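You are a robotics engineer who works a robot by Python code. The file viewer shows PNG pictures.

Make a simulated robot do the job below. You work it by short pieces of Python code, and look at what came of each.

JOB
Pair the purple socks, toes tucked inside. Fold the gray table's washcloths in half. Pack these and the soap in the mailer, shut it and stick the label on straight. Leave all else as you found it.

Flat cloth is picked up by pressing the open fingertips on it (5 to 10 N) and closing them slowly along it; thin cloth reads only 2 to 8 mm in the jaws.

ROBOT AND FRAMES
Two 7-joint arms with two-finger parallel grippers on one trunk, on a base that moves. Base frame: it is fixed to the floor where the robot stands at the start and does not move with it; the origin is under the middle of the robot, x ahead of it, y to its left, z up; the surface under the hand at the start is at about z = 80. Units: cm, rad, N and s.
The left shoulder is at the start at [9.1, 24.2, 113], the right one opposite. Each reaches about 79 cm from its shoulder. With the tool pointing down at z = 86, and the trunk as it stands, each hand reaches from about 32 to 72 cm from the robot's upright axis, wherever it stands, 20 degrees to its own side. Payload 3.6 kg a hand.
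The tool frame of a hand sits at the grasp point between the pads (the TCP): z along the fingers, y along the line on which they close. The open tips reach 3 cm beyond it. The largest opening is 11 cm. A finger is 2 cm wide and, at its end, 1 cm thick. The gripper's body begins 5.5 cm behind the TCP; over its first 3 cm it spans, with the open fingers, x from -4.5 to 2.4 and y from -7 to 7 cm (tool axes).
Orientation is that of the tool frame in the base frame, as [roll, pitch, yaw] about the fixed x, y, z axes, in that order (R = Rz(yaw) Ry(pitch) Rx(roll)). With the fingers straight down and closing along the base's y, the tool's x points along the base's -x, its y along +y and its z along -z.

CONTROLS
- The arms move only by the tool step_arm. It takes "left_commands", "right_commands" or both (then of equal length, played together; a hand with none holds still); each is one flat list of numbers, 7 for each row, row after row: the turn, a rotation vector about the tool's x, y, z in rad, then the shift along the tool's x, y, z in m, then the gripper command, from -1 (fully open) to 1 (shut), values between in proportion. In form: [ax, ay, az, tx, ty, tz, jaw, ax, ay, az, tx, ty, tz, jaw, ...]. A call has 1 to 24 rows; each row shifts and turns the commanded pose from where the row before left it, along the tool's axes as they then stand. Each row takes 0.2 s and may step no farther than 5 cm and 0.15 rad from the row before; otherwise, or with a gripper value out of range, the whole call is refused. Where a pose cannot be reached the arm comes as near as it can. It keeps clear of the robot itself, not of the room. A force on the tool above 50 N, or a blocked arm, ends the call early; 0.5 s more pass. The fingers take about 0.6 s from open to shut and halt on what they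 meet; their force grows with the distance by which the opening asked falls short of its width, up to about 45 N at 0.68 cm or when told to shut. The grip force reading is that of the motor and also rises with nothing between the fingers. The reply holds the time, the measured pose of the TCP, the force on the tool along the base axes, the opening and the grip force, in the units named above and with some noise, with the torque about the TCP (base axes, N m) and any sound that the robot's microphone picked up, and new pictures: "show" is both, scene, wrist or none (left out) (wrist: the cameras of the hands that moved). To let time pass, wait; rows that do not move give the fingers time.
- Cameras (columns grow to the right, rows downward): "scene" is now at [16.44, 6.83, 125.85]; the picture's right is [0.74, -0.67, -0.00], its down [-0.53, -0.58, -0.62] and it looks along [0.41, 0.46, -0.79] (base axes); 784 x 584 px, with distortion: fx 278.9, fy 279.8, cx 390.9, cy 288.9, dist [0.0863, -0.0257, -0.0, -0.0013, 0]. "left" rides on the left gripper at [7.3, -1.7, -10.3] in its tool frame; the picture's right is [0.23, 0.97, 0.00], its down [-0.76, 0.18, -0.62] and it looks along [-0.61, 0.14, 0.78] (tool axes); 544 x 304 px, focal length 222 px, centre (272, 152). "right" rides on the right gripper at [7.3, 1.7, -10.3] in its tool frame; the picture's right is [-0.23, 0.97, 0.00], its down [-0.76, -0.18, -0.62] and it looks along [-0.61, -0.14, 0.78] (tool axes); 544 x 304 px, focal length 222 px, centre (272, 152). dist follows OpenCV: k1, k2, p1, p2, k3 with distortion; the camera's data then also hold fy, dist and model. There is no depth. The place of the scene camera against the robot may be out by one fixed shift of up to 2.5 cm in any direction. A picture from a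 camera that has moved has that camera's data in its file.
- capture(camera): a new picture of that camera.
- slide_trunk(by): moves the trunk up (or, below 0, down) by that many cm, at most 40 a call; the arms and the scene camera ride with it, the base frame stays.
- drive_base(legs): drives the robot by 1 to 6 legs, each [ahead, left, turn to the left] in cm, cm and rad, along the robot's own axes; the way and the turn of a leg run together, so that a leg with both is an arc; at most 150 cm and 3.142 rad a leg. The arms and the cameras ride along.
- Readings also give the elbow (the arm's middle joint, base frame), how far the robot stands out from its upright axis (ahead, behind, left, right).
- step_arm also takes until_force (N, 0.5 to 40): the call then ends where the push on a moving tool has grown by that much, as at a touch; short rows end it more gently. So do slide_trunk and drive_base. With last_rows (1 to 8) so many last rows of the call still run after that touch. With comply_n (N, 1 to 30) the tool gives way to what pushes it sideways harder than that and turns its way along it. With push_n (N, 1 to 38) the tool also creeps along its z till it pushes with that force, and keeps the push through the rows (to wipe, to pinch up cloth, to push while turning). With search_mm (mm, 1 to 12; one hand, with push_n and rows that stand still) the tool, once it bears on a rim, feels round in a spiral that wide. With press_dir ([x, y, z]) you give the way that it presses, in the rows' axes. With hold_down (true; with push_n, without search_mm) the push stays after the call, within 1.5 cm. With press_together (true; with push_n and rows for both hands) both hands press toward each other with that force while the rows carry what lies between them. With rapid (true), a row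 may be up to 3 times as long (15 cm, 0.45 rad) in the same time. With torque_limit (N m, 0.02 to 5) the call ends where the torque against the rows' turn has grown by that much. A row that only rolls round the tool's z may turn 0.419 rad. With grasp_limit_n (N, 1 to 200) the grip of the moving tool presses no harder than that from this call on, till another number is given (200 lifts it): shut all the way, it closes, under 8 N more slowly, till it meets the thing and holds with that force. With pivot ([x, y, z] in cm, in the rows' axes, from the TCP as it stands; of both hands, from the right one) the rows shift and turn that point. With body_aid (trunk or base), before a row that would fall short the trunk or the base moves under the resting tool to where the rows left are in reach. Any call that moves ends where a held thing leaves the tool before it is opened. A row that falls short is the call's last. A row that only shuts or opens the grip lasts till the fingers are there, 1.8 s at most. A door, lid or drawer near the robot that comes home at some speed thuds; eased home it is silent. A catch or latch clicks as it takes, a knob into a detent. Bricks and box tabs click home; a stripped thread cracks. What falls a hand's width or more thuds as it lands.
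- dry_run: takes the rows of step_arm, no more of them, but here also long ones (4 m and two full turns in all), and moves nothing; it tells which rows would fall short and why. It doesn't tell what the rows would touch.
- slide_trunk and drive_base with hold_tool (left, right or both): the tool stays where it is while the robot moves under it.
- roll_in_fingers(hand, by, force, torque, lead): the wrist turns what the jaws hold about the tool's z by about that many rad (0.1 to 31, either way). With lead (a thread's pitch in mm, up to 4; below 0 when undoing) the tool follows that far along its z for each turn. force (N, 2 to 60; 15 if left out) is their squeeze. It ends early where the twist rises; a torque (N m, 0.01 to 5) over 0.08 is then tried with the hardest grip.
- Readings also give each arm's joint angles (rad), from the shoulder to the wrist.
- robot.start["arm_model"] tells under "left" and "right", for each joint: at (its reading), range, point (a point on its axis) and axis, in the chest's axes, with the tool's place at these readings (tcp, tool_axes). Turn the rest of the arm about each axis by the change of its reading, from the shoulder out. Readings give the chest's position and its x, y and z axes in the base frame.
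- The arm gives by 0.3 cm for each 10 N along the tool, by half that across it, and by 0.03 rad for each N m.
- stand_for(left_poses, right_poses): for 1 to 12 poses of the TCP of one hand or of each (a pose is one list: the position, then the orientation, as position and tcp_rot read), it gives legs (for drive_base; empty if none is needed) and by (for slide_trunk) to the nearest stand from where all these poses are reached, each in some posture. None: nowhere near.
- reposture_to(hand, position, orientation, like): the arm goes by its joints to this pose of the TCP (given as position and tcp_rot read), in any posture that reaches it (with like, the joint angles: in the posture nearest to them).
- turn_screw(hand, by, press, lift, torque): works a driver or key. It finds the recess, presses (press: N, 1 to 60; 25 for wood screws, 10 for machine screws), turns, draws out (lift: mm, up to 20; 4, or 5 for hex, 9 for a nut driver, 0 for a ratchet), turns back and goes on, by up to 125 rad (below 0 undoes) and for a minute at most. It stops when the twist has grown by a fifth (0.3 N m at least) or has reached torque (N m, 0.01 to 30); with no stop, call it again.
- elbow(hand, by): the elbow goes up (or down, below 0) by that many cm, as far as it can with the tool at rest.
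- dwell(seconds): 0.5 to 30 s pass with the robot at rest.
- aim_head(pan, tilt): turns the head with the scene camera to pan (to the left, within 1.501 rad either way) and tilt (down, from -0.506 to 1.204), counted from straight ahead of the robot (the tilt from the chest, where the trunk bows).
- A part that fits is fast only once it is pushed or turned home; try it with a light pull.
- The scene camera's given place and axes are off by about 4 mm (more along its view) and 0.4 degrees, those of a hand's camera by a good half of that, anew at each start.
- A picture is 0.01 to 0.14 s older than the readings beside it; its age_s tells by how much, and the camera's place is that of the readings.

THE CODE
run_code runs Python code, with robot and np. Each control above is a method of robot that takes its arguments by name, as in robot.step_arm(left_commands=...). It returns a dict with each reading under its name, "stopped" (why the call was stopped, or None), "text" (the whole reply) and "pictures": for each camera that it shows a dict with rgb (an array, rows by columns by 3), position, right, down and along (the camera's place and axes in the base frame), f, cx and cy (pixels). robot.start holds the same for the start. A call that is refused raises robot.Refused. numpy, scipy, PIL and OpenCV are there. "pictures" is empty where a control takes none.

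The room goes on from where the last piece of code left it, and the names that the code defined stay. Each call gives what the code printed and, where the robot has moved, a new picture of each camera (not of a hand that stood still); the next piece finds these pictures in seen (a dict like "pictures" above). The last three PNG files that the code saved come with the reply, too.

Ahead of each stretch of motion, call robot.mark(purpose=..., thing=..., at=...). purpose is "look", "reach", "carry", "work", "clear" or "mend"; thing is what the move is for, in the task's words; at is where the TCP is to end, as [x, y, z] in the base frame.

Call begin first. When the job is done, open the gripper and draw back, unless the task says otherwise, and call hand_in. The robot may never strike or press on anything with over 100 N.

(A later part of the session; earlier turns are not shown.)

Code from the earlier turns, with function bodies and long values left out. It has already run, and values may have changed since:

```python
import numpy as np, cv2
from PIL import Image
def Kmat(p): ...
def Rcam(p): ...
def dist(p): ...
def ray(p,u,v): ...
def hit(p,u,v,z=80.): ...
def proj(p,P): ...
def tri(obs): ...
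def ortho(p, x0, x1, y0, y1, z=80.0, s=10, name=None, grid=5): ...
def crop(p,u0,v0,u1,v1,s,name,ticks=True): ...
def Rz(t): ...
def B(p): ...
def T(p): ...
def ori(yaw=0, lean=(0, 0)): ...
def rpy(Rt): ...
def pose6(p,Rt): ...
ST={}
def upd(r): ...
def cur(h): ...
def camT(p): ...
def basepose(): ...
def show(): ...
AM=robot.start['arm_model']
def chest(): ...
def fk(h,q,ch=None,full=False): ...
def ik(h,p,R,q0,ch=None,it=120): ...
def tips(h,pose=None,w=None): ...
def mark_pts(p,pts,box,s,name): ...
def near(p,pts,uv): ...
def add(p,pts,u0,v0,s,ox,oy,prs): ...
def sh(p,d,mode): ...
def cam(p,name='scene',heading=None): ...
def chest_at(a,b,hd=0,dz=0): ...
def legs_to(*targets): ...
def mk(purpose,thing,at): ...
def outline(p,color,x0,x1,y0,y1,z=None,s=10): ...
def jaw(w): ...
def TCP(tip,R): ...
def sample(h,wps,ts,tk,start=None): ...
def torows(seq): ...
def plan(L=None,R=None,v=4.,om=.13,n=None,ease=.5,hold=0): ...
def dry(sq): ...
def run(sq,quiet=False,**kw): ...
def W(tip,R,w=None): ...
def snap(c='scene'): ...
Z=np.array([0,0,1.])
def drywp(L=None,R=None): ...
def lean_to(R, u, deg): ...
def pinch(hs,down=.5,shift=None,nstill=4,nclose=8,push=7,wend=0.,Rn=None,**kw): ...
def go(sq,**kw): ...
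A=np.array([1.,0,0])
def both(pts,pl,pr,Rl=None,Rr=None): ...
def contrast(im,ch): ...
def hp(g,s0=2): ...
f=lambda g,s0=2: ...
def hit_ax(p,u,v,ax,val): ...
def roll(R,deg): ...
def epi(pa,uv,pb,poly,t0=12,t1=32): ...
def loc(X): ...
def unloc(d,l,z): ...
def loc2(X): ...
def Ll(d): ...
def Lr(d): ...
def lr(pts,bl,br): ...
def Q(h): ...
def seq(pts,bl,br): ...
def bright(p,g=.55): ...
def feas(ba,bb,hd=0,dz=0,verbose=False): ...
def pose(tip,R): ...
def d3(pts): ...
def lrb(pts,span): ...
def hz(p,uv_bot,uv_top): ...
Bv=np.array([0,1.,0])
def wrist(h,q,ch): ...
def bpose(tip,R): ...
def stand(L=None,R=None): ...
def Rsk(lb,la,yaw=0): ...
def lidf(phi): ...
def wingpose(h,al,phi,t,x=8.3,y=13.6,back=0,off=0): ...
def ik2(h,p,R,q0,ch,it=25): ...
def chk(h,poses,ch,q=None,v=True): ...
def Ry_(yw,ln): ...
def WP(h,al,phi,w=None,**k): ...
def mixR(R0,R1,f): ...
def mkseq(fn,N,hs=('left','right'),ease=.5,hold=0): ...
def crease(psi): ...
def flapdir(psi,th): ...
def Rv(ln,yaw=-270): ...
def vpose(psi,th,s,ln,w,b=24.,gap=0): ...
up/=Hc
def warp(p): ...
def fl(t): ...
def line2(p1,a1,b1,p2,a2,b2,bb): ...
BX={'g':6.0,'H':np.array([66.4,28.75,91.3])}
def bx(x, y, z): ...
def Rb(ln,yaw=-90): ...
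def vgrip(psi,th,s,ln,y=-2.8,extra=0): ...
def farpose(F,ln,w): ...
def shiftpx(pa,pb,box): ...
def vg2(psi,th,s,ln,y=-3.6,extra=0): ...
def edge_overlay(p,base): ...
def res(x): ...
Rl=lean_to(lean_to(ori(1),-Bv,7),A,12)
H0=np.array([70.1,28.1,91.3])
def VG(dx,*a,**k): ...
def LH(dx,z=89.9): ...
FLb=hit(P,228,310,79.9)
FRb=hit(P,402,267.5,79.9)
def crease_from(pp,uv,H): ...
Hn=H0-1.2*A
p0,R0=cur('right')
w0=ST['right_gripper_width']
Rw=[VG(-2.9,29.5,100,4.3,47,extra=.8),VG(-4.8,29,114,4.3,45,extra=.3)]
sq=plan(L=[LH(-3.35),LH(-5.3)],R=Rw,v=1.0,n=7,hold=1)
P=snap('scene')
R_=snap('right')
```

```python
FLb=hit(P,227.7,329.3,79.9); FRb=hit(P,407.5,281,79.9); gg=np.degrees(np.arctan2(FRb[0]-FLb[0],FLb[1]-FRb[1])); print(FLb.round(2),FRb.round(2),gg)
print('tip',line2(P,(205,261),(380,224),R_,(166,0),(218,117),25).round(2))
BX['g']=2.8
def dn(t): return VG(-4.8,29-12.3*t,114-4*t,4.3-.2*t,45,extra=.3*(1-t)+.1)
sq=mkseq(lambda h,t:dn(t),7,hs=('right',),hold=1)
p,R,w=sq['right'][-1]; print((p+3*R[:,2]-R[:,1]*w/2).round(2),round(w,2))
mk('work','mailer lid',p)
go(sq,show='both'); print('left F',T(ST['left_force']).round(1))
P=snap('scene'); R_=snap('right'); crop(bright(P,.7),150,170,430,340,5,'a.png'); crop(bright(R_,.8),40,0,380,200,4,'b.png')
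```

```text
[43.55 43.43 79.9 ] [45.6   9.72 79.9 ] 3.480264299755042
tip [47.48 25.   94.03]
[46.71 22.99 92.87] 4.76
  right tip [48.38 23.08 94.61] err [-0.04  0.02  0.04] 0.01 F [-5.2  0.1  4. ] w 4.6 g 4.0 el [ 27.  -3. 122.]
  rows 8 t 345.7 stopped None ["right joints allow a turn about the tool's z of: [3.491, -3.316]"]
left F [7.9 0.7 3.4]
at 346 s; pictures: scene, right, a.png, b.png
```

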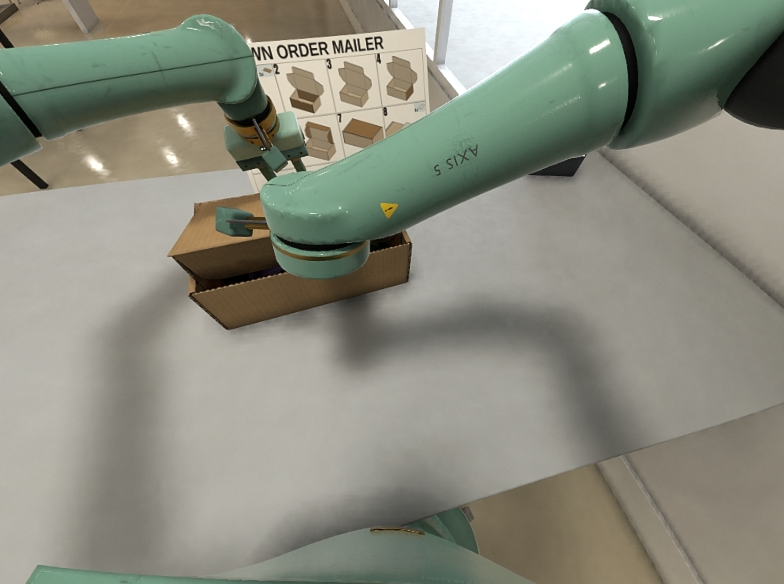

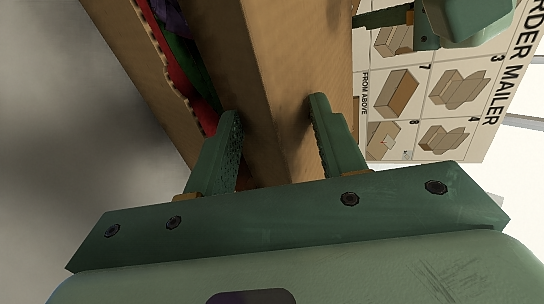

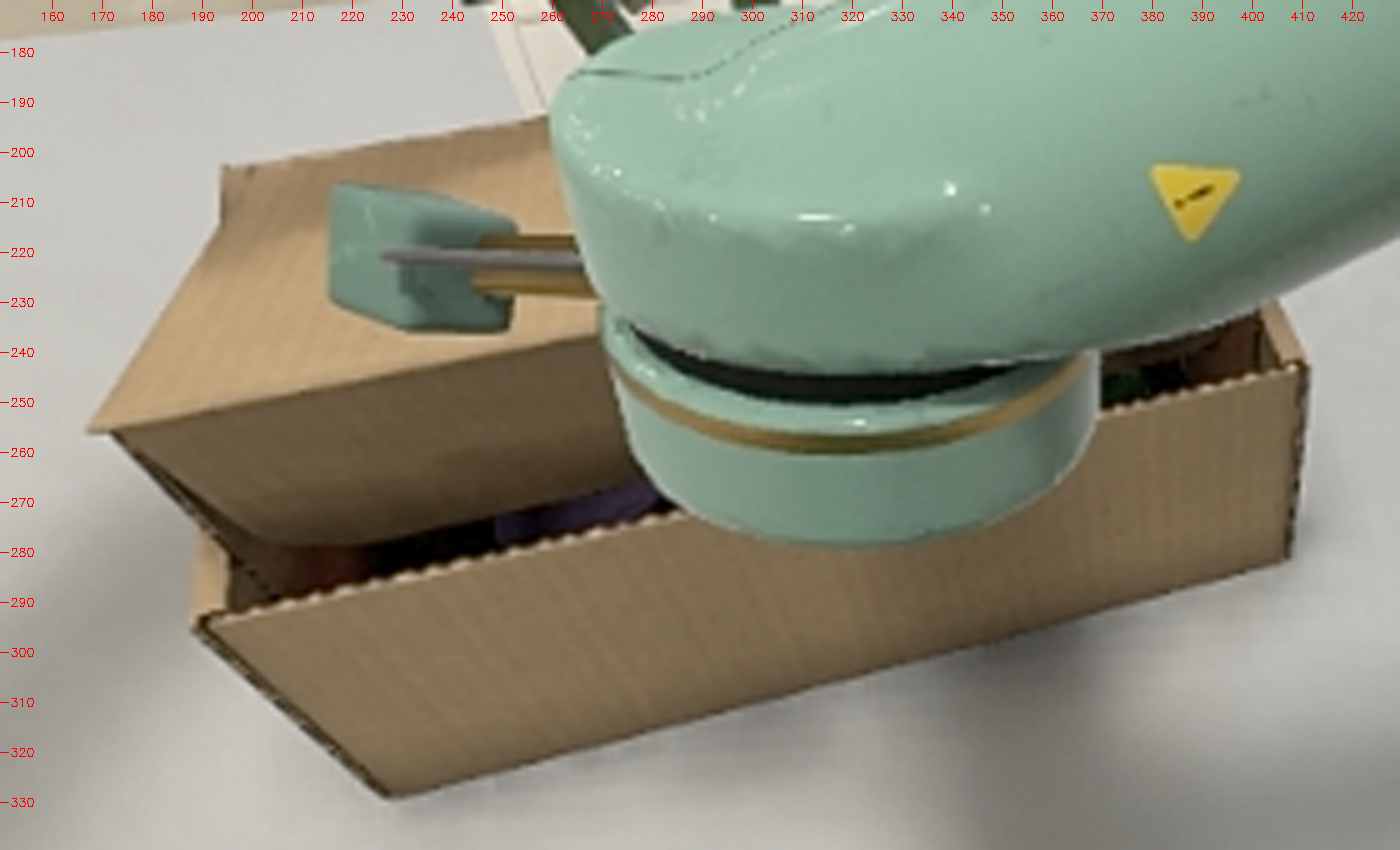

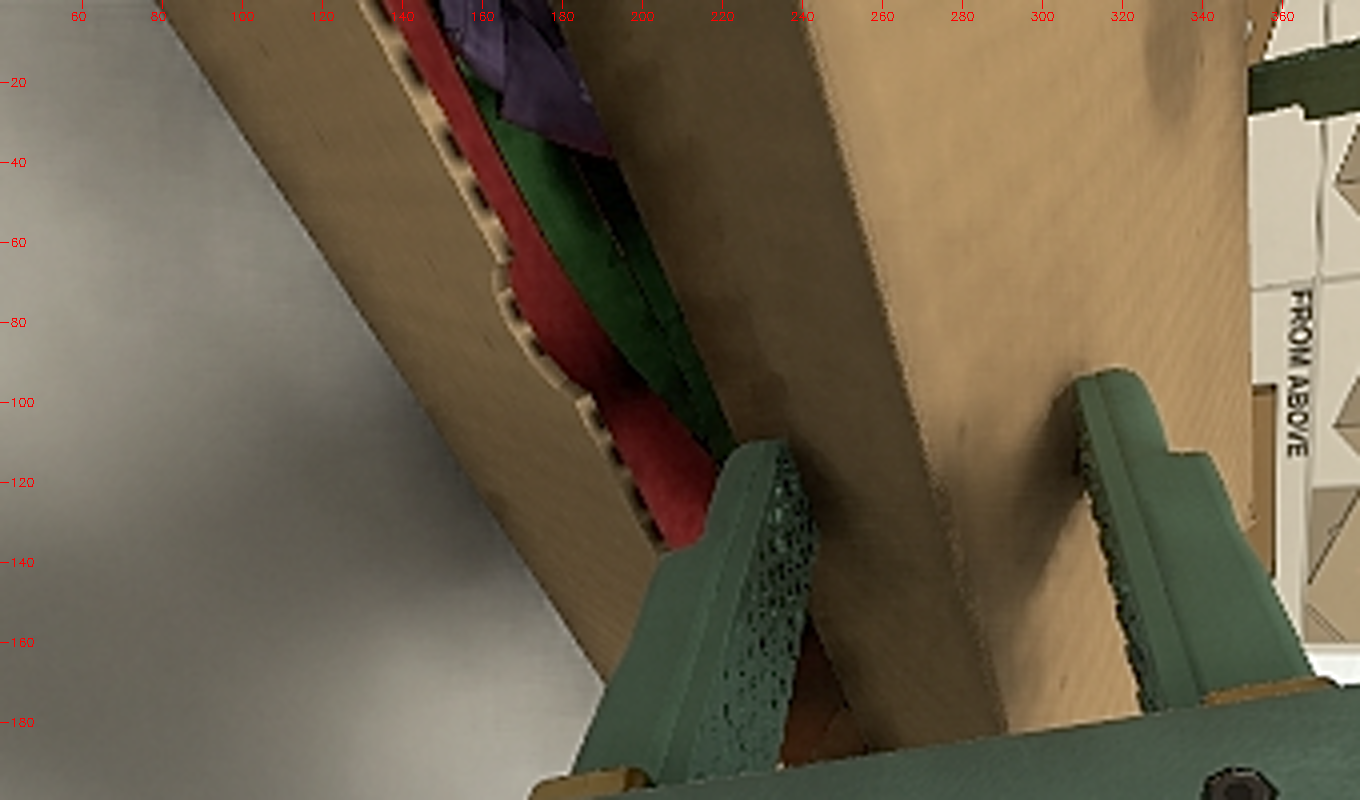

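```python
print('tip',line2(P,(215,278.5),(275,267),R_,(176,0),(222,107),25).round(2))
BX['g']=3.2; BX['H']=np.array([65.0,27.85,91.3])
p0,R0=cur('right'); w0=ST['right_gripper_width']; F0=p0+3*R0[:,2]+R0[:,1]*w0/2
Fb=Rz(-np.radians(BX['g']))@(F0-BX['H']); rad=np.hypot(Fb[0],Fb[2]); a0=np.degrees(np.arctan2(Fb[2],-Fb[0])); print(F0.round(2),Fb.round(2),rad,a0)
def Fp(ang): return bx(-rad*np.cos(np.radians(ang)),Fb[1],rad*np.sin(np.radians(ang)))
Rw=[farpose(Fp(a0-.3),33,6.0),farpose(Fp(a0-1.5),21,7.3),farpose(Fp(11),15,7.6),farpose(Fp(4),12,7.6)]
Lw=[LH(-5.3),LH(-4.6,90.3),W(np.array([66.5,29,96.]),Rl,3),W(np.array([61,38,101.]),lean_to(ori(0),A,14),1.5)]
sq=plan(L=Lw,R=Rw,v=3,om=.1)
mk('work','mailer lid',farpose(Fp(0),12,7.6)[0])
go(sq)
r=run(plan(R=[farpose(Fp(-2),12,7.6)],v=.3,ease=0),until_force=9,show='both')
p,R=cur('right'); print('far tip',(p+3*R[:,2]+R[:,1]*ST['right_gripper_width']/2).round(2))
```

```text
tip [47.71 25.   89.07]
[49.98 23.17 96.25] [-15.25  -3.84   4.95] 16.036517146550384 17.97727690804092
  left tip [ 60.86  37.86 100.88] err [-0.12 -0.13 -0.11] 0.013 F [-0.1 -0.1 -0.3] w 1.69 g 0.0 el [ 38.  61. 121.]
  right tip [45.66 22.95 91.55] err [ 0.13  0.03 -0.08] 0.003 F [0.5 0.2 2.6] w 7.67 g 0.0 el [ 28.  -2. 119.]
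  rows 11 t 348.4 stopped None ["left joints allow a turn about the tool's z of: [5.061, -1.745]", "right joints allow a turn about the tool's z of: [4.189, -2.094]"]
  right tip [45.55 22.92 89.98] err [ 0.04 -0.01  0.03] 0.003 F [ 1.5 -1.3  2.6] w 7.7 g 0.7 el [ 28.  -2. 119.]
  rows 6 t 350.0 stopped None ["right joints allow a turn about the tool's z of: [4.189, -2.269]"]
far tip [49.31 23.12 90.78]
at 350 s; pictures: scene, right, left
```

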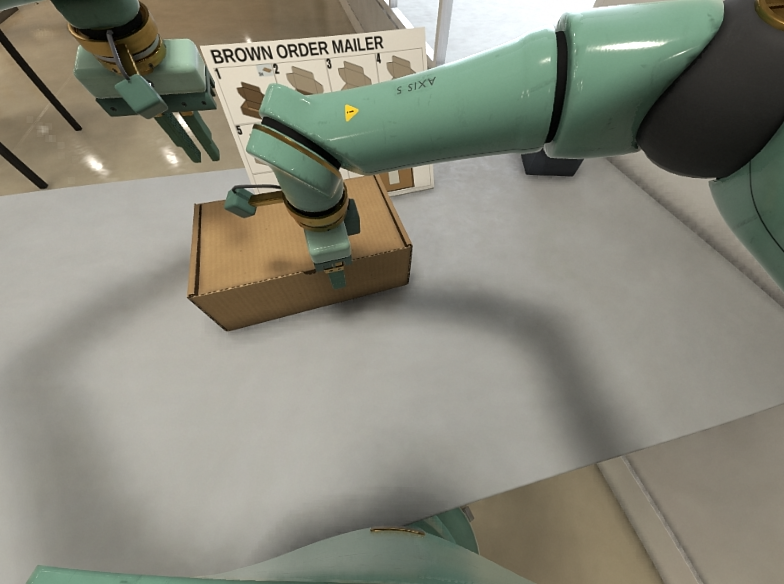

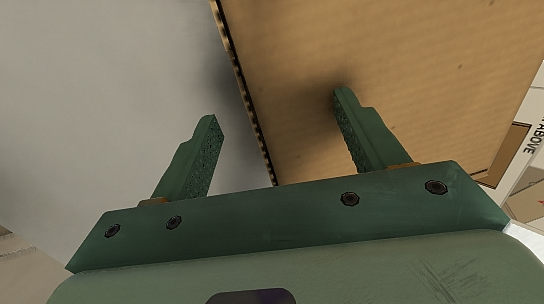

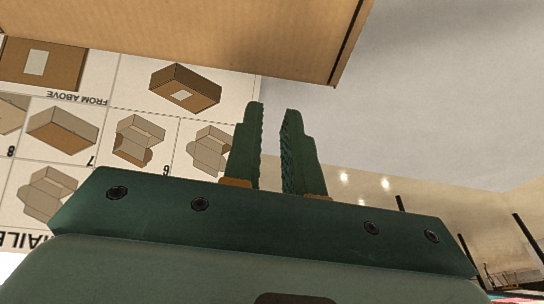

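```python
mk('clear','mailer lid',[44,8,101])
go(plan(R=[W(np.array([45,22.5,94.]),Rb(13),7),W(np.array([45,14,98.]),Rb(18),5),W(np.array([45,4,98.]),lean_to(ori(-95),A,25),3.5)],v=3.6),show='both')
P=snap('scene'); P27=P; L27=snap('left')
crop(bright(P,.8),170,160,430,340,5.5,'a.png')
```

```text
right tip [45.02  4.   97.99] err [ 0.04 -0.    0.  ] 0.008 F [ 0.6 -0.1  0. ] w 4.73 g 0.0 el [ 19. -19. 123.]
  rows 7 t 352.1 stopped None ["right joints allow a turn about the tool's z of: [4.189, -2.443]"]
at 352 s; pictures: scene, right, a.png
```

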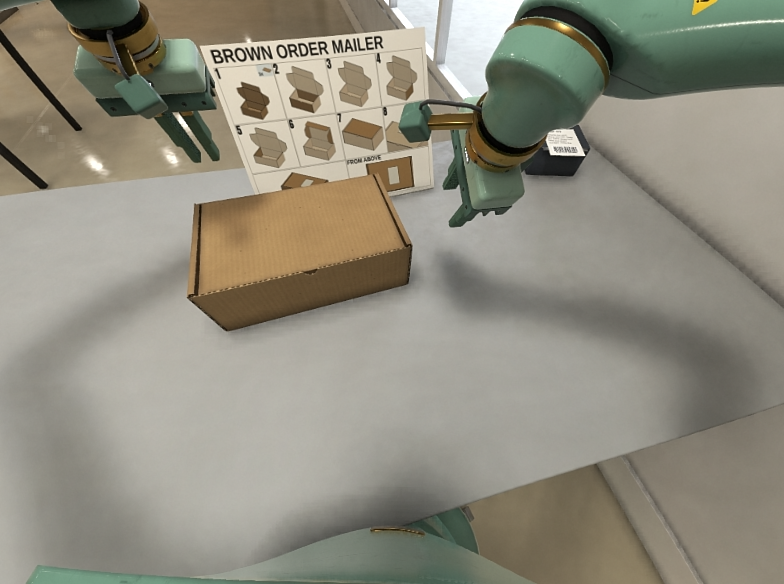

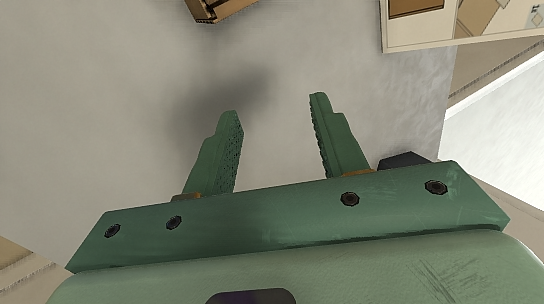

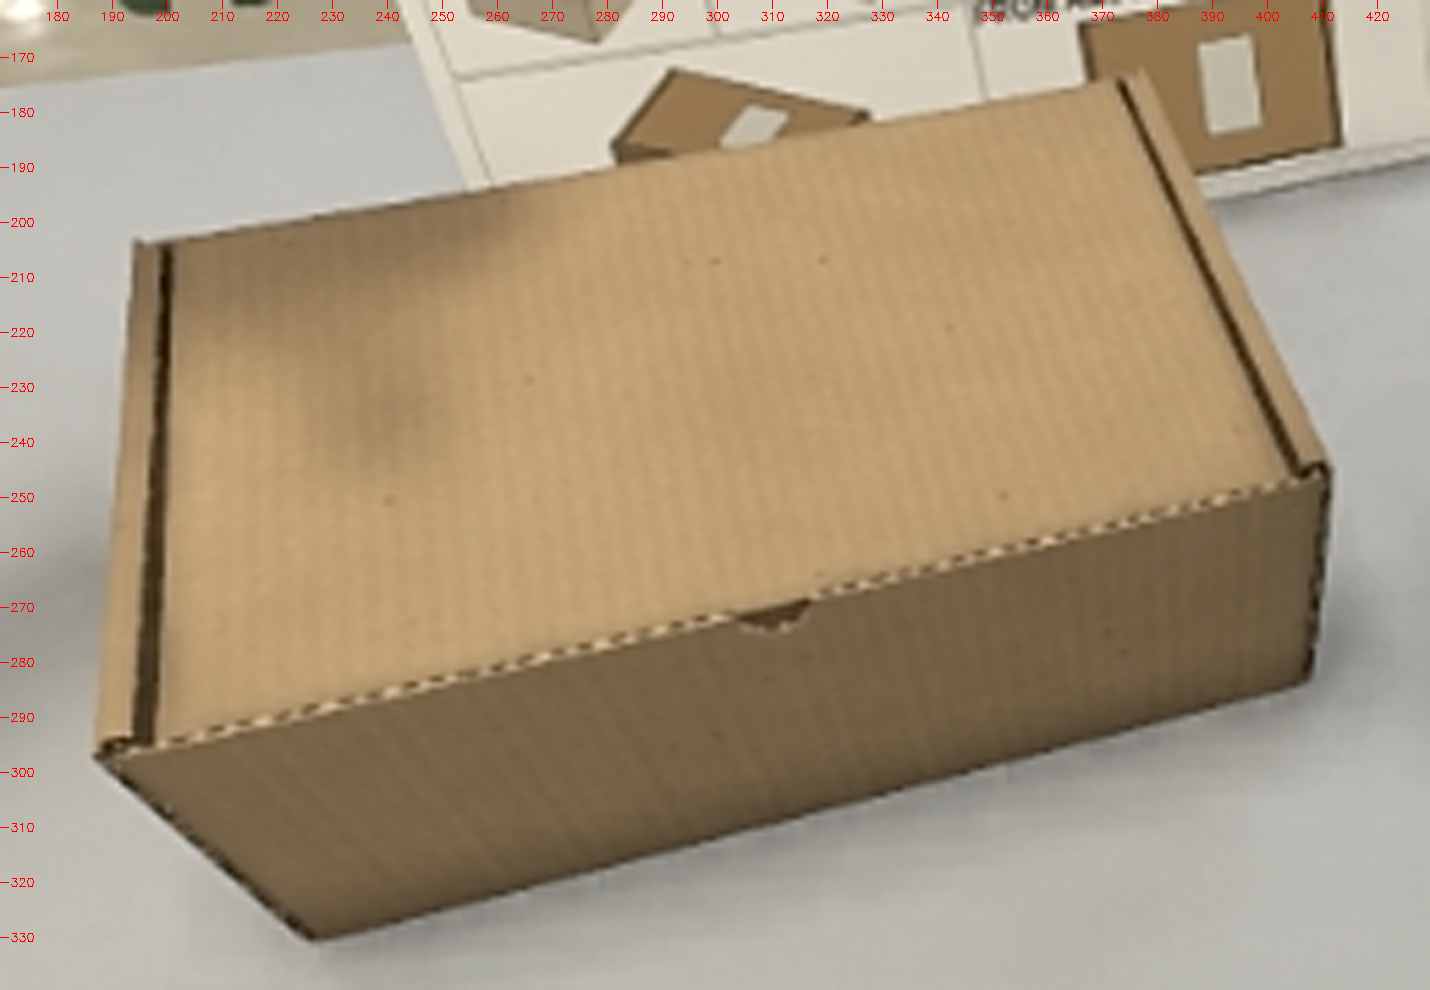

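```python
C=np.array([hit(P,*uv,91.2) for uv in [(186.5,297),(411.8,244.5),(377.5,171.5),(194,203.3)]]); print(C.round(2),C.mean(0).round(2))
print('yaw front',np.degrees(np.arctan2(C[1,0]-C[0,0],C[0,1]-C[1,1])),'back',np.degrees(np.arctan2(C[2,0]-C[3,0],C[3,1]-C[2,1])),'left',np.degrees(np.arctan2(C[3,1]-C[0,1],C[3,0]-C[0,0])),'right',np.degrees(np.arctan2(C[2,1]-C[1,1],C[2,0]-C[1,0])))
c0=np.array([70.1,-4.9,79.9]); s=40
yy,xx=np.meshgrid(12-np.arange(int(12*s))/s,26-np.arange(int(26*s))/s,indexing='ij')
X=c0+yy.ravel()[:,None]*up+xx.ravel()[:,None]*Bv
Image.fromarray(warp(L27)).save('a.png')
ul=np.array([np.cos(np.radians(-19.3)),np.sin(np.radians(-19.3)),0])
def Rlab(az,ln,yaw=-90): return Rz(np.radians(az))@lean_to(ori(yaw),A,ln)
for st in [(-4.3,25.8,0),(-6,20,0),(-8,14,0)]:
  ch=chest_at(*st); print(st)
  for yaw in (-90,90):
    q0=np.array([1.2,.8,-1.3,1.0,-.8,-.6,0.5 if yaw==90 else -2.])
    best=None
    for q7 in (-2.5,-1,.5,2.5):
        q0[6]=q7; q,e,er=ik2('right',TCP(np.array([60,-33,87.5]),Rlab(-19.3,80,yaw)),Rlab(-19.3,80,yaw),q0,ch)
        m=np.minimum(q-np.array(AM['right']['range'])[:,0],np.array(AM['right']['range'])[:,1]-q).min()
        if e<.05 and q[5]<0 and(best is None or m>best[0]): best=(m,q)
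    print(' yaw',yaw)
    if best: chk('right',[((60,-33,87.5),Rlab(-19.3,80,yaw)),((67.5,-35.3,87.2),Rlab(-19.3,80,yaw)),((58,-28,95),Rlab(-15,80,yaw)),((52,0,98),Rlab(-5,75,yaw)),((50,25,95),Rlab(3,70,yaw)),((50,25,93),Rlab(3,60,yaw))],ch,best[1])
```

```text
[[43.17 43.59 91.2 ]
 [44.95  9.72 91.2 ]
 [65.7  10.72 91.2 ]
 [63.86 44.72 91.2 ]] [54.42 27.19 91.2 ]
yaw front 3.00249623334037 back 3.107887873534225 left 3.1390421691756134 right 2.7787721649452677
(-4.3, 25.8, 0)
 yaw -90
   right [ 60.  -33.   87.5] e 0.0 0.0 q [ 1.31  1.27 -1.69  1.43 -0.45 -0.74 -2.18] marg 0.82 6 d 49.1 el [ 15. -28. 107.]
   right [ 67.5 -35.3  87.2] e 0.0 0.0 q [ 1.34  1.01 -1.66  0.96 -0.66 -0.48 -2.07] marg 0.9 2 d 56.0 el [ 22. -24. 105.]
   right [ 58 -28  95] e 0.0 0.0 q [ 1.49  1.43 -1.72  1.77 -0.2  -0.75 -2.5 ] marg 0.51 6 d 42.4 el [ 12. -29. 111.]
   right [52  0 98] e 0.0 0.0 q [ 1.58  1.09 -1.74  2.39  0.43 -1.66 -2.52] marg 0.13 3 d 27.6 el [ 21. -25. 109.]
   right [50 25 95] e 0.0 0.0 q [ 1.47  0.28 -1.66  2.1   0.79 -2.21 -2.29] marg 0.41 3 d 34.9 el [ 34.  -5. 103.]
   right [50 25 93] e 0.0 0.0 q [ 1.53  0.29 -1.66  2.07  0.98 -2.11 -2.31] marg 0.45 3 d 35.8 el [ 35.  -5. 105.]
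 yaw 90
   right [ 60.  -33.   87.5] e 0.0 0.0 q [ 0.9   1.25 -1.16  1.43 -0.46 -0.64  0.75] marg 1.08 3 d 49.1 el [ 14. -27. 104.]
   right [ 67.5 -35.3  87.2] e 0.0 0.0 q [ 1.06  0.98 -1.12  0.96 -0.68 -0.35  0.71] marg 0.92 3 d 56.0 el [ 20. -23. 101.]
   right [ 58 -28  95] e 0.0 0.0 q [ 1.04  1.43 -1.22  1.78 -0.17 -0.72  0.53] marg 0.74 3 d 42.4 el [ 11. -29. 109.]
   right [52  0 98] e 0.0 0.0 q [ 1.11  1.07 -1.21  2.39  0.39 -1.63  0.37] marg 0.13 3 d 27.6 el [ 19. -25. 103.]
   right [50 25 95] e 0.0 0.0 q [ 1.09  0.25 -1.32  2.1   0.49 -2.13  0.41] marg 0.41 3 d 34.9 el [29. -4. 94.]
   right [50 25 93] e 0.0 0.0 q [ 1.06  0.22 -1.21  2.07  0.68 -2.18  0.37] marg 0.44 3 d 35.8 el [29. -3. 93.]
(-6, 20, 0)
 yaw -90
   right [ 60.  -33.   87.5] e 0.0 0.0 q [ 1.34  1.19 -1.71  1.52 -0.26 -0.89 -2.29] marg 0.71 6 d 47.4 el [ 16. -32. 107.]
   right [ 67.5 -35.3  87.2] e 0.0 0.0 q [ 1.38  0.96 -1.71  1.08 -0.38 -0.63 -2.26] marg 0.74 6 d 54.5 el [ 22. -28. 105.]
   right [ 58 -28  95] e 0.0 0.0 q [ 1.51  1.33 -1.72  1.85 -0.05 -0.95 -2.54] marg 0.46 6 d 40.9 el [ 13. -34. 110.]
   right [52  0 98] e 0.0 0.0 q [ 1.56  0.86 -1.7   2.3   0.55 -1.85 -2.45] marg 0.21 3 d 29.9 el [ 25. -26. 108.]
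   right [50 25 95] e 0.0 0.0 q [ 1.5   0.1  -1.66  1.88  0.8  -2.15 -2.31] marg 0.5 1 d 40.0 el [ 33.  -5. 104.]
   right [50 25 93] e 0.0 0.0 q [ 1.55  0.1  -1.66  1.85  0.98 -2.05 -2.34] marg 0.5 1 d 40.8 el [ 34.  -5. 106.]
 yaw 90
   right [ 60.  -33.   87.5] e 0.0 0.0 q [ 0.93  1.17 -1.16  1.53 -0.29 -0.8   0.6 ] marg 0.99 3 d 47.4 el [ 14. -32. 103.]
   right [ 67.5 -35.3  87.2] e 0.0 0.0 q [ 1.09  0.94 -1.17  1.08 -0.41 -0.52  0.52] marg 1.04 3 d 54.5 el [ 20. -28. 101.]
   right [ 58 -28  95] e 0.0 0.0 q [ 1.04  1.31 -1.18  1.85 -0.03 -0.91  0.42] marg 0.67 3 d 40.9 el [ 12. -34. 107.]
   right [52  0 98] e 0.0 0.0 q [ 1.09  0.82 -1.18  2.3   0.43 -1.81  0.34] marg 0.21 3 d 29.9 el [ 22. -25.  99.]
   right [50 25 95] e 0.0 0.0 q [ 1.11  0.07 -1.32  1.88  0.43 -2.08  0.38] marg 0.47 1 d 40.0 el [28. -4. 94.]
   right [50 25 93] e 0.0 0.0 q [ 1.12  0.05 -1.25  1.85  0.64 -2.13  0.37] marg 0.45 1 d 40.8 el [29. -3. 95.]
(-8, 14, 0)
 yaw -90
   right [ 60.  -33.   87.5] e 0.0 0.0 q [ 1.36  1.08 -1.71  1.56 -0.12 -1.05 -2.36] marg 0.64 6 d 46.7 el [ 17. -37. 106.]
   right [ 67.5 -35.3  87.2] e 0.0 0.0 q [ 1.41  0.87 -1.72  1.13 -0.21 -0.77 -2.36] marg 0.64 6 d 53.9 el [ 22. -32. 105.]
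   right [ 58 -28  95] e 0.0 0.0 q [ 1.55  1.18 -1.76  1.87  0.08 -1.14 -2.53] marg 0.47 6 d 40.4 el [ 15. -38. 109.]
   right [52  0 98] e 0.0 0.0 q [ 1.56  0.64 -1.67  2.16  0.64 -1.96 -2.39] marg 0.35 3 d 33.5 el [ 27. -27. 107.]
   right [50 25 95] e 0.0 0.0 q [ 1.53 -0.09 -1.67  1.62  0.78 -2.02 -2.37] marg 0.31 1 d 45.7 el [ 31.  -5. 105.]
   right [50 25 93] e 0.0 0.0 q [ 1.58 -0.09 -1.67  1.58  0.96 -1.93 -2.42] marg 0.31 1 d 46.5 el [ 31.  -5. 107.]
 yaw 90
   right [ 60.  -33.   87.5] e 0.0 0.0 q [ 0.96  1.05 -1.15  1.56 -0.18 -0.95  0.5 ] marg 0.95 3 d 46.7 el [ 14. -36. 101.]
   right [ 67.5 -35.3  87.2] e 0.0 0.0 q [ 1.12  0.85 -1.18  1.13 -0.28 -0.67  0.43] marg 1.09 3 d 53.9 el [ 20. -32. 100.]
   right [ 58 -28  95] e 0.0 0.0 q [ 1.05  1.16 -1.14  1.87  0.07 -1.08  0.35] marg 0.65 3 d 40.4 el [ 13. -38. 104.]
   right [52  0 98] e 0.0 0.0 q [ 1.09  0.57 -1.15  2.16  0.41 -1.9   0.29] marg 0.35 3 d 33.5 el [ 23. -25.  96.]
   right [50 25 95] e 0.0 0.0 q [ 1.19 -0.11 -1.36  1.62  0.41 -1.98  0.39] marg 0.29 1 d 45.7 el [27. -4. 97.]
   right [50 25 93] e 0.0 0.0 q [ 1.23 -0.11 -1.33  1.58  0.64 -2.01  0.4 ] marg 0.29 1 d 46.5 el [28. -4. 98.]
at 352 s; pictures: a.png
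```

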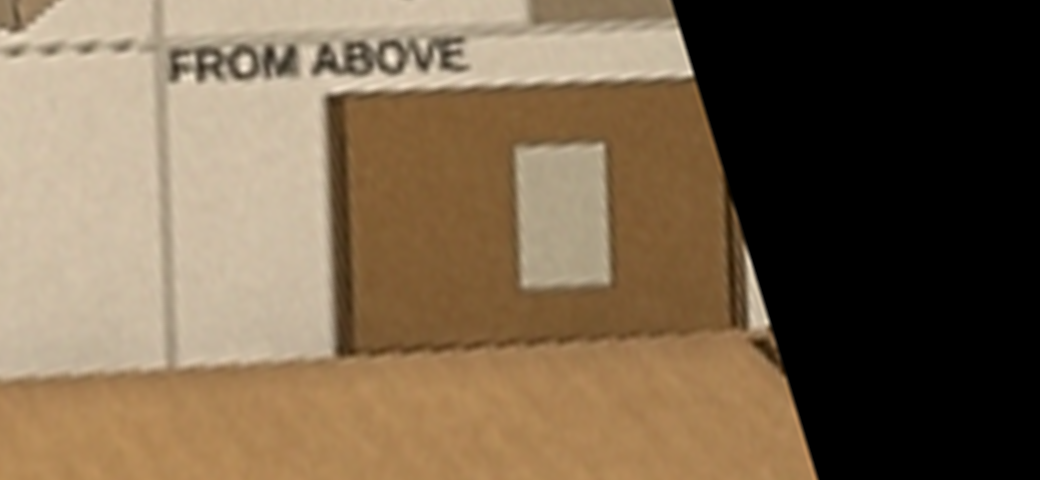

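```python
mk('reach','label',[56,-30,95])
r=upd(robot.drive_base(legs=legs_to((-6,20,0)))); show()
P=cam(r['pictures']['scene']); P28=P
ch=chest()
Rp=Rlab(-19.3,80); tipp=np.array([59,-32,93.])
qg,e,er=ik2('right',TCP(tipp,Rp),Rp,np.array([1.4,1.25,-1.7,1.6,-.2,-.9,-2.4]),ch); print(qg.round(2),e)
q0=Q('right')
for f in np.linspace(0,1,9):
    p,R=fk('right',q0+(qg-q0)*f,ch); body=[p+R@np.array([x,y,z]) for x,y,z in [(0,7,-5.5),(0,-7,-5.5),(9.8,1.7,-10),(-6.5,0,-9),(0,0,3)]]
    print(round(f,2),(p+3*R[:,2]).round(1),R[:,2].round(2),'lowest',min(b[2] for b in body).round(1))
```

```text
left p [ 51.95  51.08 103.75] z [ 0.22  0.07 -0.97] y [-0.29  0.96  0.  ] F [ 0.4  0.1 -0.1] w 1.4 g 0.1 q [ 2.15  0.87 -1.82  1.61  2.17 -1.79  1.58] el [ 24.  67. 121.]
right p [ 46.6   13.78 100.65] z [ 0.4   0.13 -0.91] y [0.89 0.2  0.42] F [ 0.3 -0.1  0. ] w 3.51 g 0.0 q [ 2.17  0.48 -1.88  1.93 -2.07  1.37 -0.69] el [ 30. -16. 124.]
base [-5.9580e+00  2.0352e+01 -1.0000e-03] chest [  1.4  20.3 113.4] clock 353.6 stopped None
[ 1.44  1.3  -1.69  1.7  -0.11 -0.9  -2.47] 0.00041586312772438704
0.0 [47.7 14.2 98. ] [ 0.4   0.13 -0.91] lowest 98.0
0.12 [47.  16.1 96.5] [ 0.27  0.38 -0.88] lowest 96.5
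0.25 [47.9 17.2 97. ] [ 0.22  0.62 -0.75] lowest 97.0
0.38 [50.7 16.3 98.6] [ 0.3   0.78 -0.55] lowest 98.6
0.5 [ 55.   12.3 100. ] [ 0.48  0.81 -0.35] lowest 97.8
0.62 [ 59.7   4.8 100.4] [ 0.7   0.68 -0.2 ] lowest 96.2
0.75 [62.9 -5.9 99. ] [ 0.9   0.42 -0.12] lowest 93.7
0.88 [ 63.  -18.7  96.3] [ 0.99  0.06 -0.13] lowest 90.6
1.0 [ 59. -32.  93.] [ 0.93 -0.33 -0.17] lowest 87.6
at 354 s; pictures: scene, right, left
```

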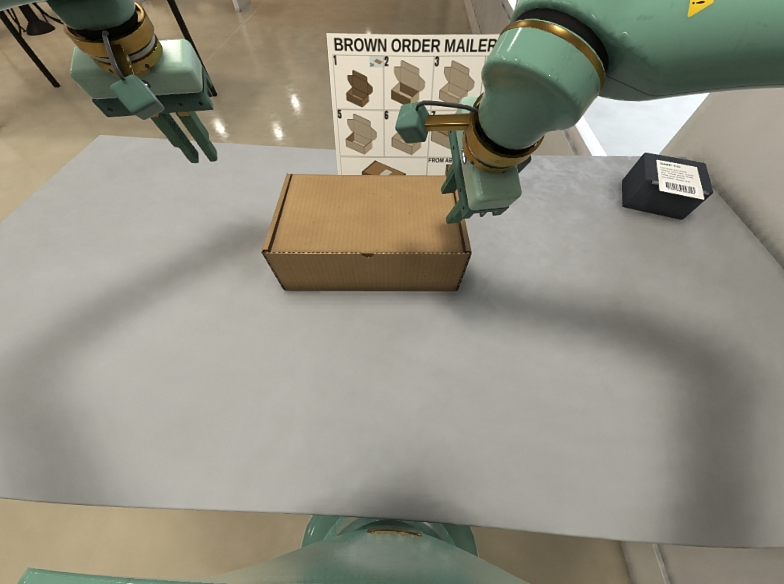

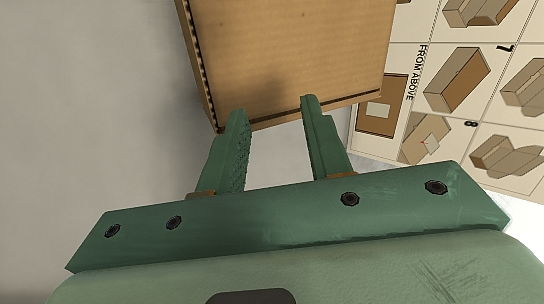

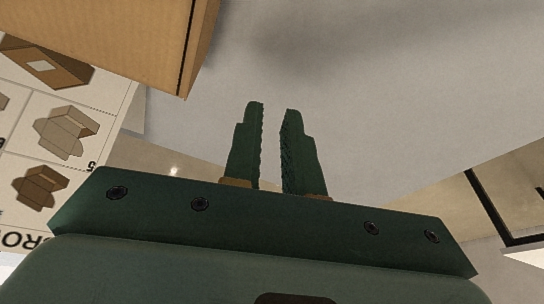

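```python
show()
P29=snap('scene')
from PIL import Image
Image.fromarray(P29['rgb']).save('s29.png')
```

```text
left p [ 51.95  51.08 103.75] z [ 0.22  0.07 -0.97] y [-0.29  0.96  0.  ] F [ 0.4  0.1 -0.1] w 1.4 g 0.1 q [ 2.15  0.87 -1.82  1.61  2.17 -1.79  1.58] el [ 24.  67. 121.]
right p [ 46.6   13.78 100.65] z [ 0.4   0.13 -0.91] y [0.89 0.2  0.42] F [ 0.3 -0.1  0. ] w 3.51 g 0.0 q [ 2.17  0.48 -1.88  1.93 -2.07  1.37 -0.69] el [ 30. -16. 124.]
base [-5.9580e+00  2.0352e+01 -1.0000e-03] chest [  1.4  20.3 113.4] clock 353.6 stopped None
at 354 s; pictures: s29.png
```

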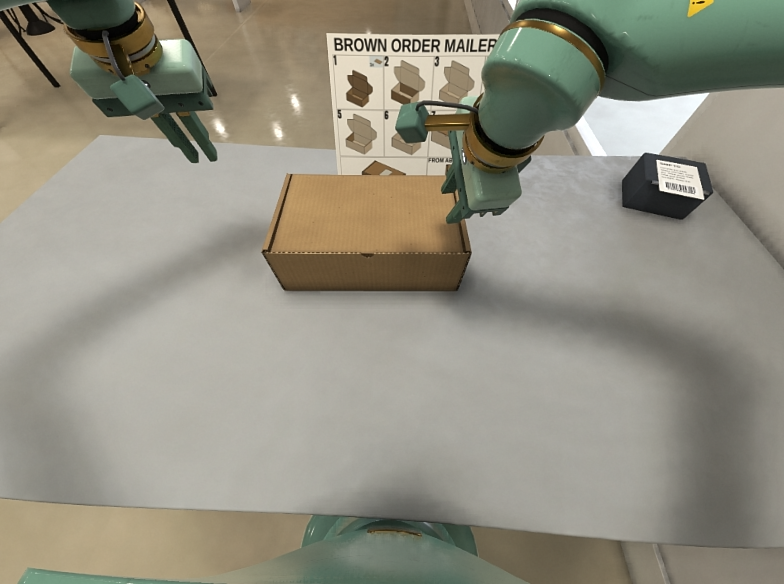

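```python
ims=[snap('scene') for _ in range(6)]
P29=dict(ims[0]); P29['rgb']=np.mean([i['rgb'].astype(float) for i in ims],0).round().astype(np.uint8)
crop(P29,610,140,730,230,9,'c1.png')
_=ortho(P29,58,86,-50,-22,z=87.1,s=28,name='o1.png',grid=2)
print(P29['position'])
```

```text
[ 13.75360115  21.38676663 125.79      ]
at 354 s; pictures: c1.png, o1.png
```

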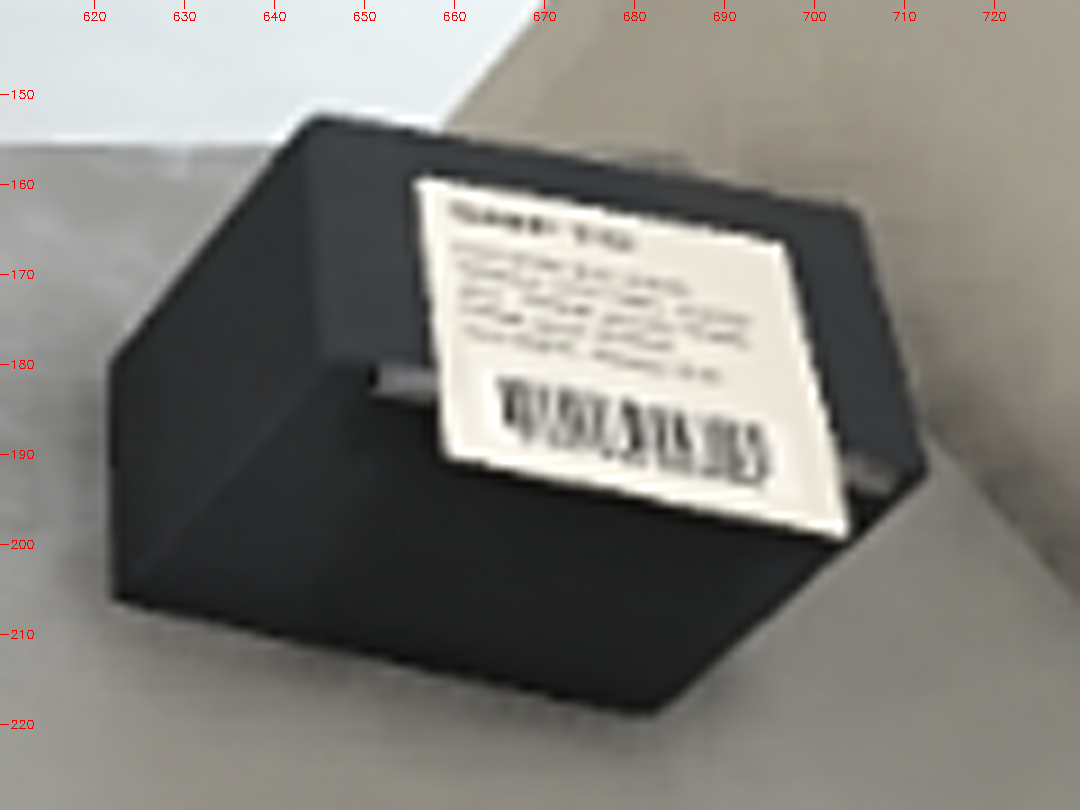

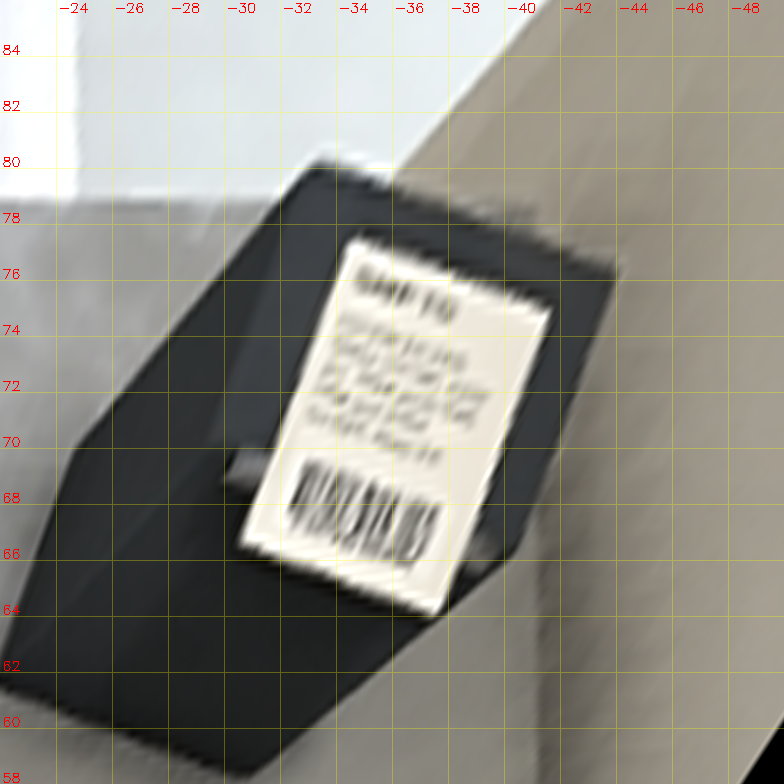

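```python
AZ=-19.4
ul=np.array([np.cos(np.radians(AZ)),np.sin(np.radians(AZ)),0]); vl=np.cross(Z,ul)
NE=np.array([65.35,-34.2,87.1])
tip0=NE-5.5*ul+np.array([0,0,4.5]); R0=Rlab(AZ,82)
print(tip0)
qq=chk('right',[(tip0,R0),(NE+2*ul,R0)],chest(),q=np.array([1.44,1.3,-1.69,1.7,-0.11,-0.9,-2.47]))
q1=chk('right',[(tip0,R0)],chest(),q=np.array([1.44,1.3,-1.69,1.7,-0.11,-0.9,-2.47]),v=False)
q0=Q('right')
for s in np.linspace(0,1,11):
    p,Rr,pts=fk('right',q0+(q1-q0)*s,chest(),True)
    low=min((p+Rr@np.array(c))[2] for c in [(0,2.8,3),(0,-2.8,3),(-4.5,7,-5.5),(-4.5,-7,-5.5),(2.4,7,-5.5),(2.4,-7,-5.5),(9.8,1.7,-10.3)])
    print(round(s,1),(p+3*Rr[:,2]).round(1),'low',round(low,1),'wr',pts[5].round(0),'el',pts[3].round(0))
```

```text
[ 60.16227538 -32.37311377  91.6       ]
   right [ 60.2 -32.4  91.6] e 0.0 0.0 q [ 1.39  1.25 -1.69  1.6  -0.21 -0.9  -2.37] marg 0.63 6 d 45.9 el [ 15. -33. 108.]
   right [ 67.2 -34.9  87.1] e 0.0 0.0 q [ 1.35  0.97 -1.68  1.08 -0.45 -0.67 -2.19] marg 0.81 6 d 54.5 el [ 22. -28. 104.]
Traceback (most recent call last):
  File "code167", line 10, in <module>
    p,Rr,pts=fk('right',q0+(q1-q0)*s,chest(),True)
    ^^^^^^^^
ValueError: too many values to unpack (expected 3)
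at 354 s; pictures: none, as the robot has not moved
```

```python
for s in np.linspace(0,1,11):
    o=fk('right',q0+(q1-q0)*s,chest(),True); p,Rr,pts=o[0],o[1],o[2]
    low=min((p+Rr@np.array(c))[2] for c in [(0,2.8,3),(0,-2.8,3),(-4.5,7,-5.5),(-4.5,-7,-5.5),(2.4,7,-5.5),(2.4,-7,-5.5),(9.8,1.7,-10.3)])
    print(round(s,1),(p+3*Rr[:,2]).round(1),'low',round(low,1),'wr',pts[5].round(0),'el',pts[3].round(0))
```

```text
0.0 [47.7 14.2 98. ] low 96.8 wr [ 39.  11. 118.] el [ 30. -16. 124.]
0.1 [47.4 15.8 96.6] low 95.5 wr [ 41.   9. 116.] el [ 30. -18. 121.]
0.2 [48.  17.  96.3] low 95.1 wr [ 43.   5. 114.] el [ 30. -20. 119.]
0.3 [49.7 17.2 97. ] low 95.5 wr [ 44.   2. 112.] el [ 29. -22. 117.]
0.4 [52.5 15.7 98. ] low 95.4 wr [ 45.  -1. 109.] el [ 27. -24. 115.]
0.5 [56.2 12.2 98.8] low 94.2 wr [ 45.  -5. 107.] el [ 26. -26. 113.]
0.6 [60.   6.5 98.9] low 92.8 wr [ 45.  -9. 104.] el [ 24. -27. 111.]
0.7 [63.1 -1.4 98. ] low 91.2 wr [ 45. -13. 101.] el [ 22. -29. 110.]
0.8 [ 64.5 -11.   96.3] low 89.2 wr [ 44. -17.  99.] el [ 20. -30. 109.]
0.9 [ 63.7 -21.6  94. ] low 87.3 wr [ 42. -21.  97.] el [ 17. -31. 108.]
1.0 [ 60.2 -32.4  91.6] low 85.9 wr [ 40. -25.  95.] el [ 15. -33. 108.]
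at 354 s; pictures: none, as the robot has not moved
```

```python
mk('reach','label',TCP(NE+2*ul,R0))
bp=bpose(tip0,R0)
r=upd(robot.reposture_to(hand='right',position=bp[:3],orientation=bp[3:],like=[float(x) for x in q1]))
print(r['text'][:300]); show()
PR=snap('right'); P30=snap('scene')
crop(PR,0,0,544,304,2,'r1.png')
```

```text
clock: 356.7
left_position: [34.1, 64.28, 103.79]
left_tcp_rot: [3.14, 0.234, -2.538]
left_force: [0.1, -0.1, -0.1]
left_ft_torque: [0.01, 0.01, -0.02]
left_gripper_width: 1.4
left_grasp_force: 0.0
left_joint angles: [2.15, 0.869, -1.82, 1.614, 2.169, -1.787, 1.578]
left_elbow: [2.91, 70.69, 120.68]
left p [ 51.93  50.97 103.79] z [ 0.22  0.07 -0.97] y [-0.29  0.96  0.  ] F [ 0.1 -0.1 -0.1] w 1.4 g 0.0 q [ 2.15  0.87 -1.82  1.61  2.17 -1.79  1.58] el [ 24.  67. 121.]
right p [ 57.26 -31.49  91.94] z [ 0.93 -0.33 -0.14] y [ 0.13 -0.05  0.99] F [0.6 0.2 0. ] w 3.51 g 0.2 q [ 1.36  1.25 -1.65  1.6  -0.22 -0.9  -2.38] el [ 15. -33. 108.]
base [-5.9620e+00  2.0374e+01 -3.0000e-03] chest [  1.3  20.3 113.4] clock 356.7 stopped None
at 357 s; pictures: scene, right, r1.png
```

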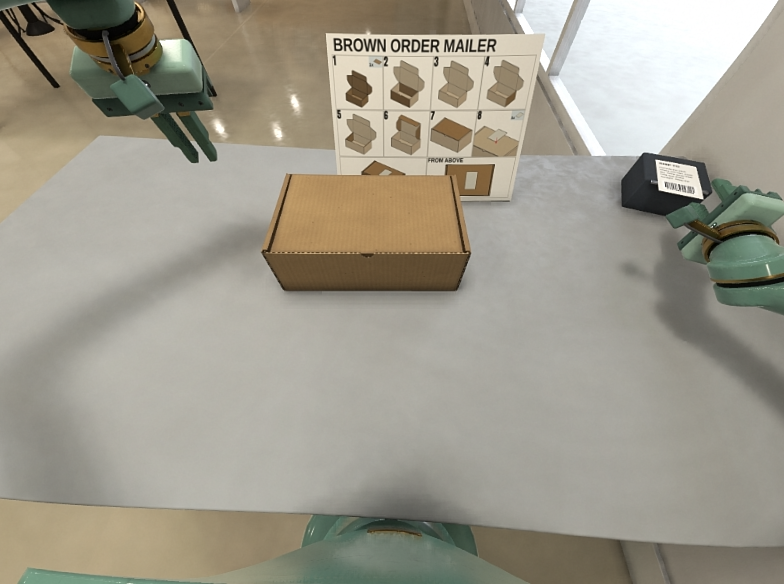

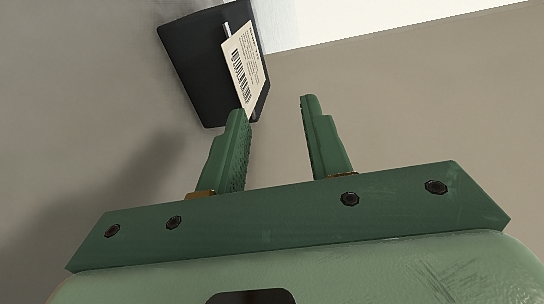

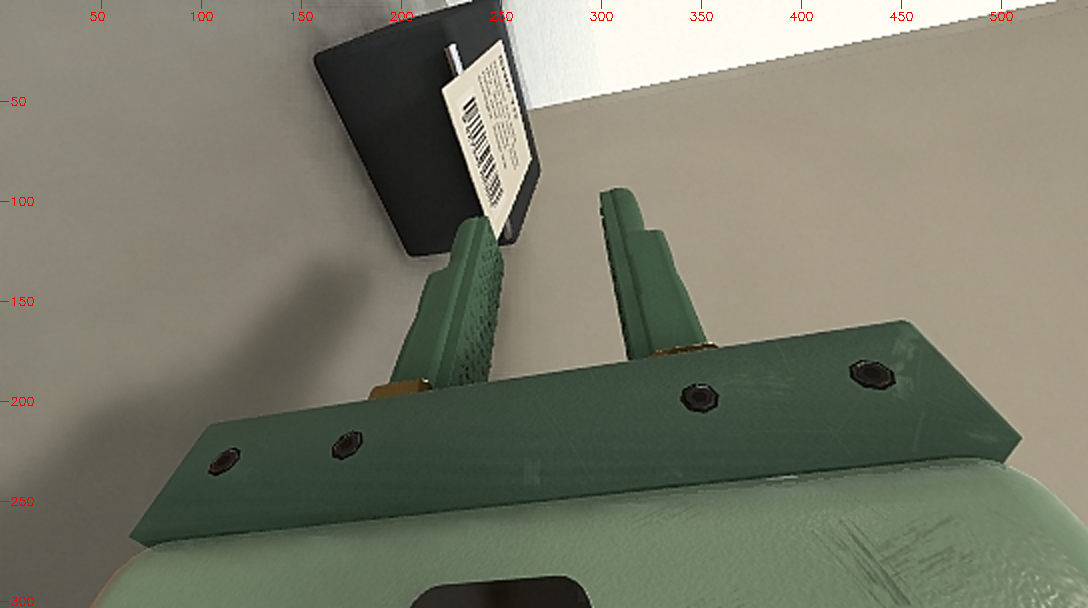

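```python
def avg(c,n=6):
    ims=[snap(c) for _ in range(n)]
    p=dict(ims[0]); p['rgb']=np.mean([i['rgb'].astype(float) for i in ims],0).round().astype(np.uint8); return p
PR=avg('right'); P30=avg('scene')
crop(PR,195,0,285,135,8,'r1.png')
crop(P30,410,100,540,210,8,'c2.png')
```

```text
at 357 s; pictures: r1.png, c2.png
```

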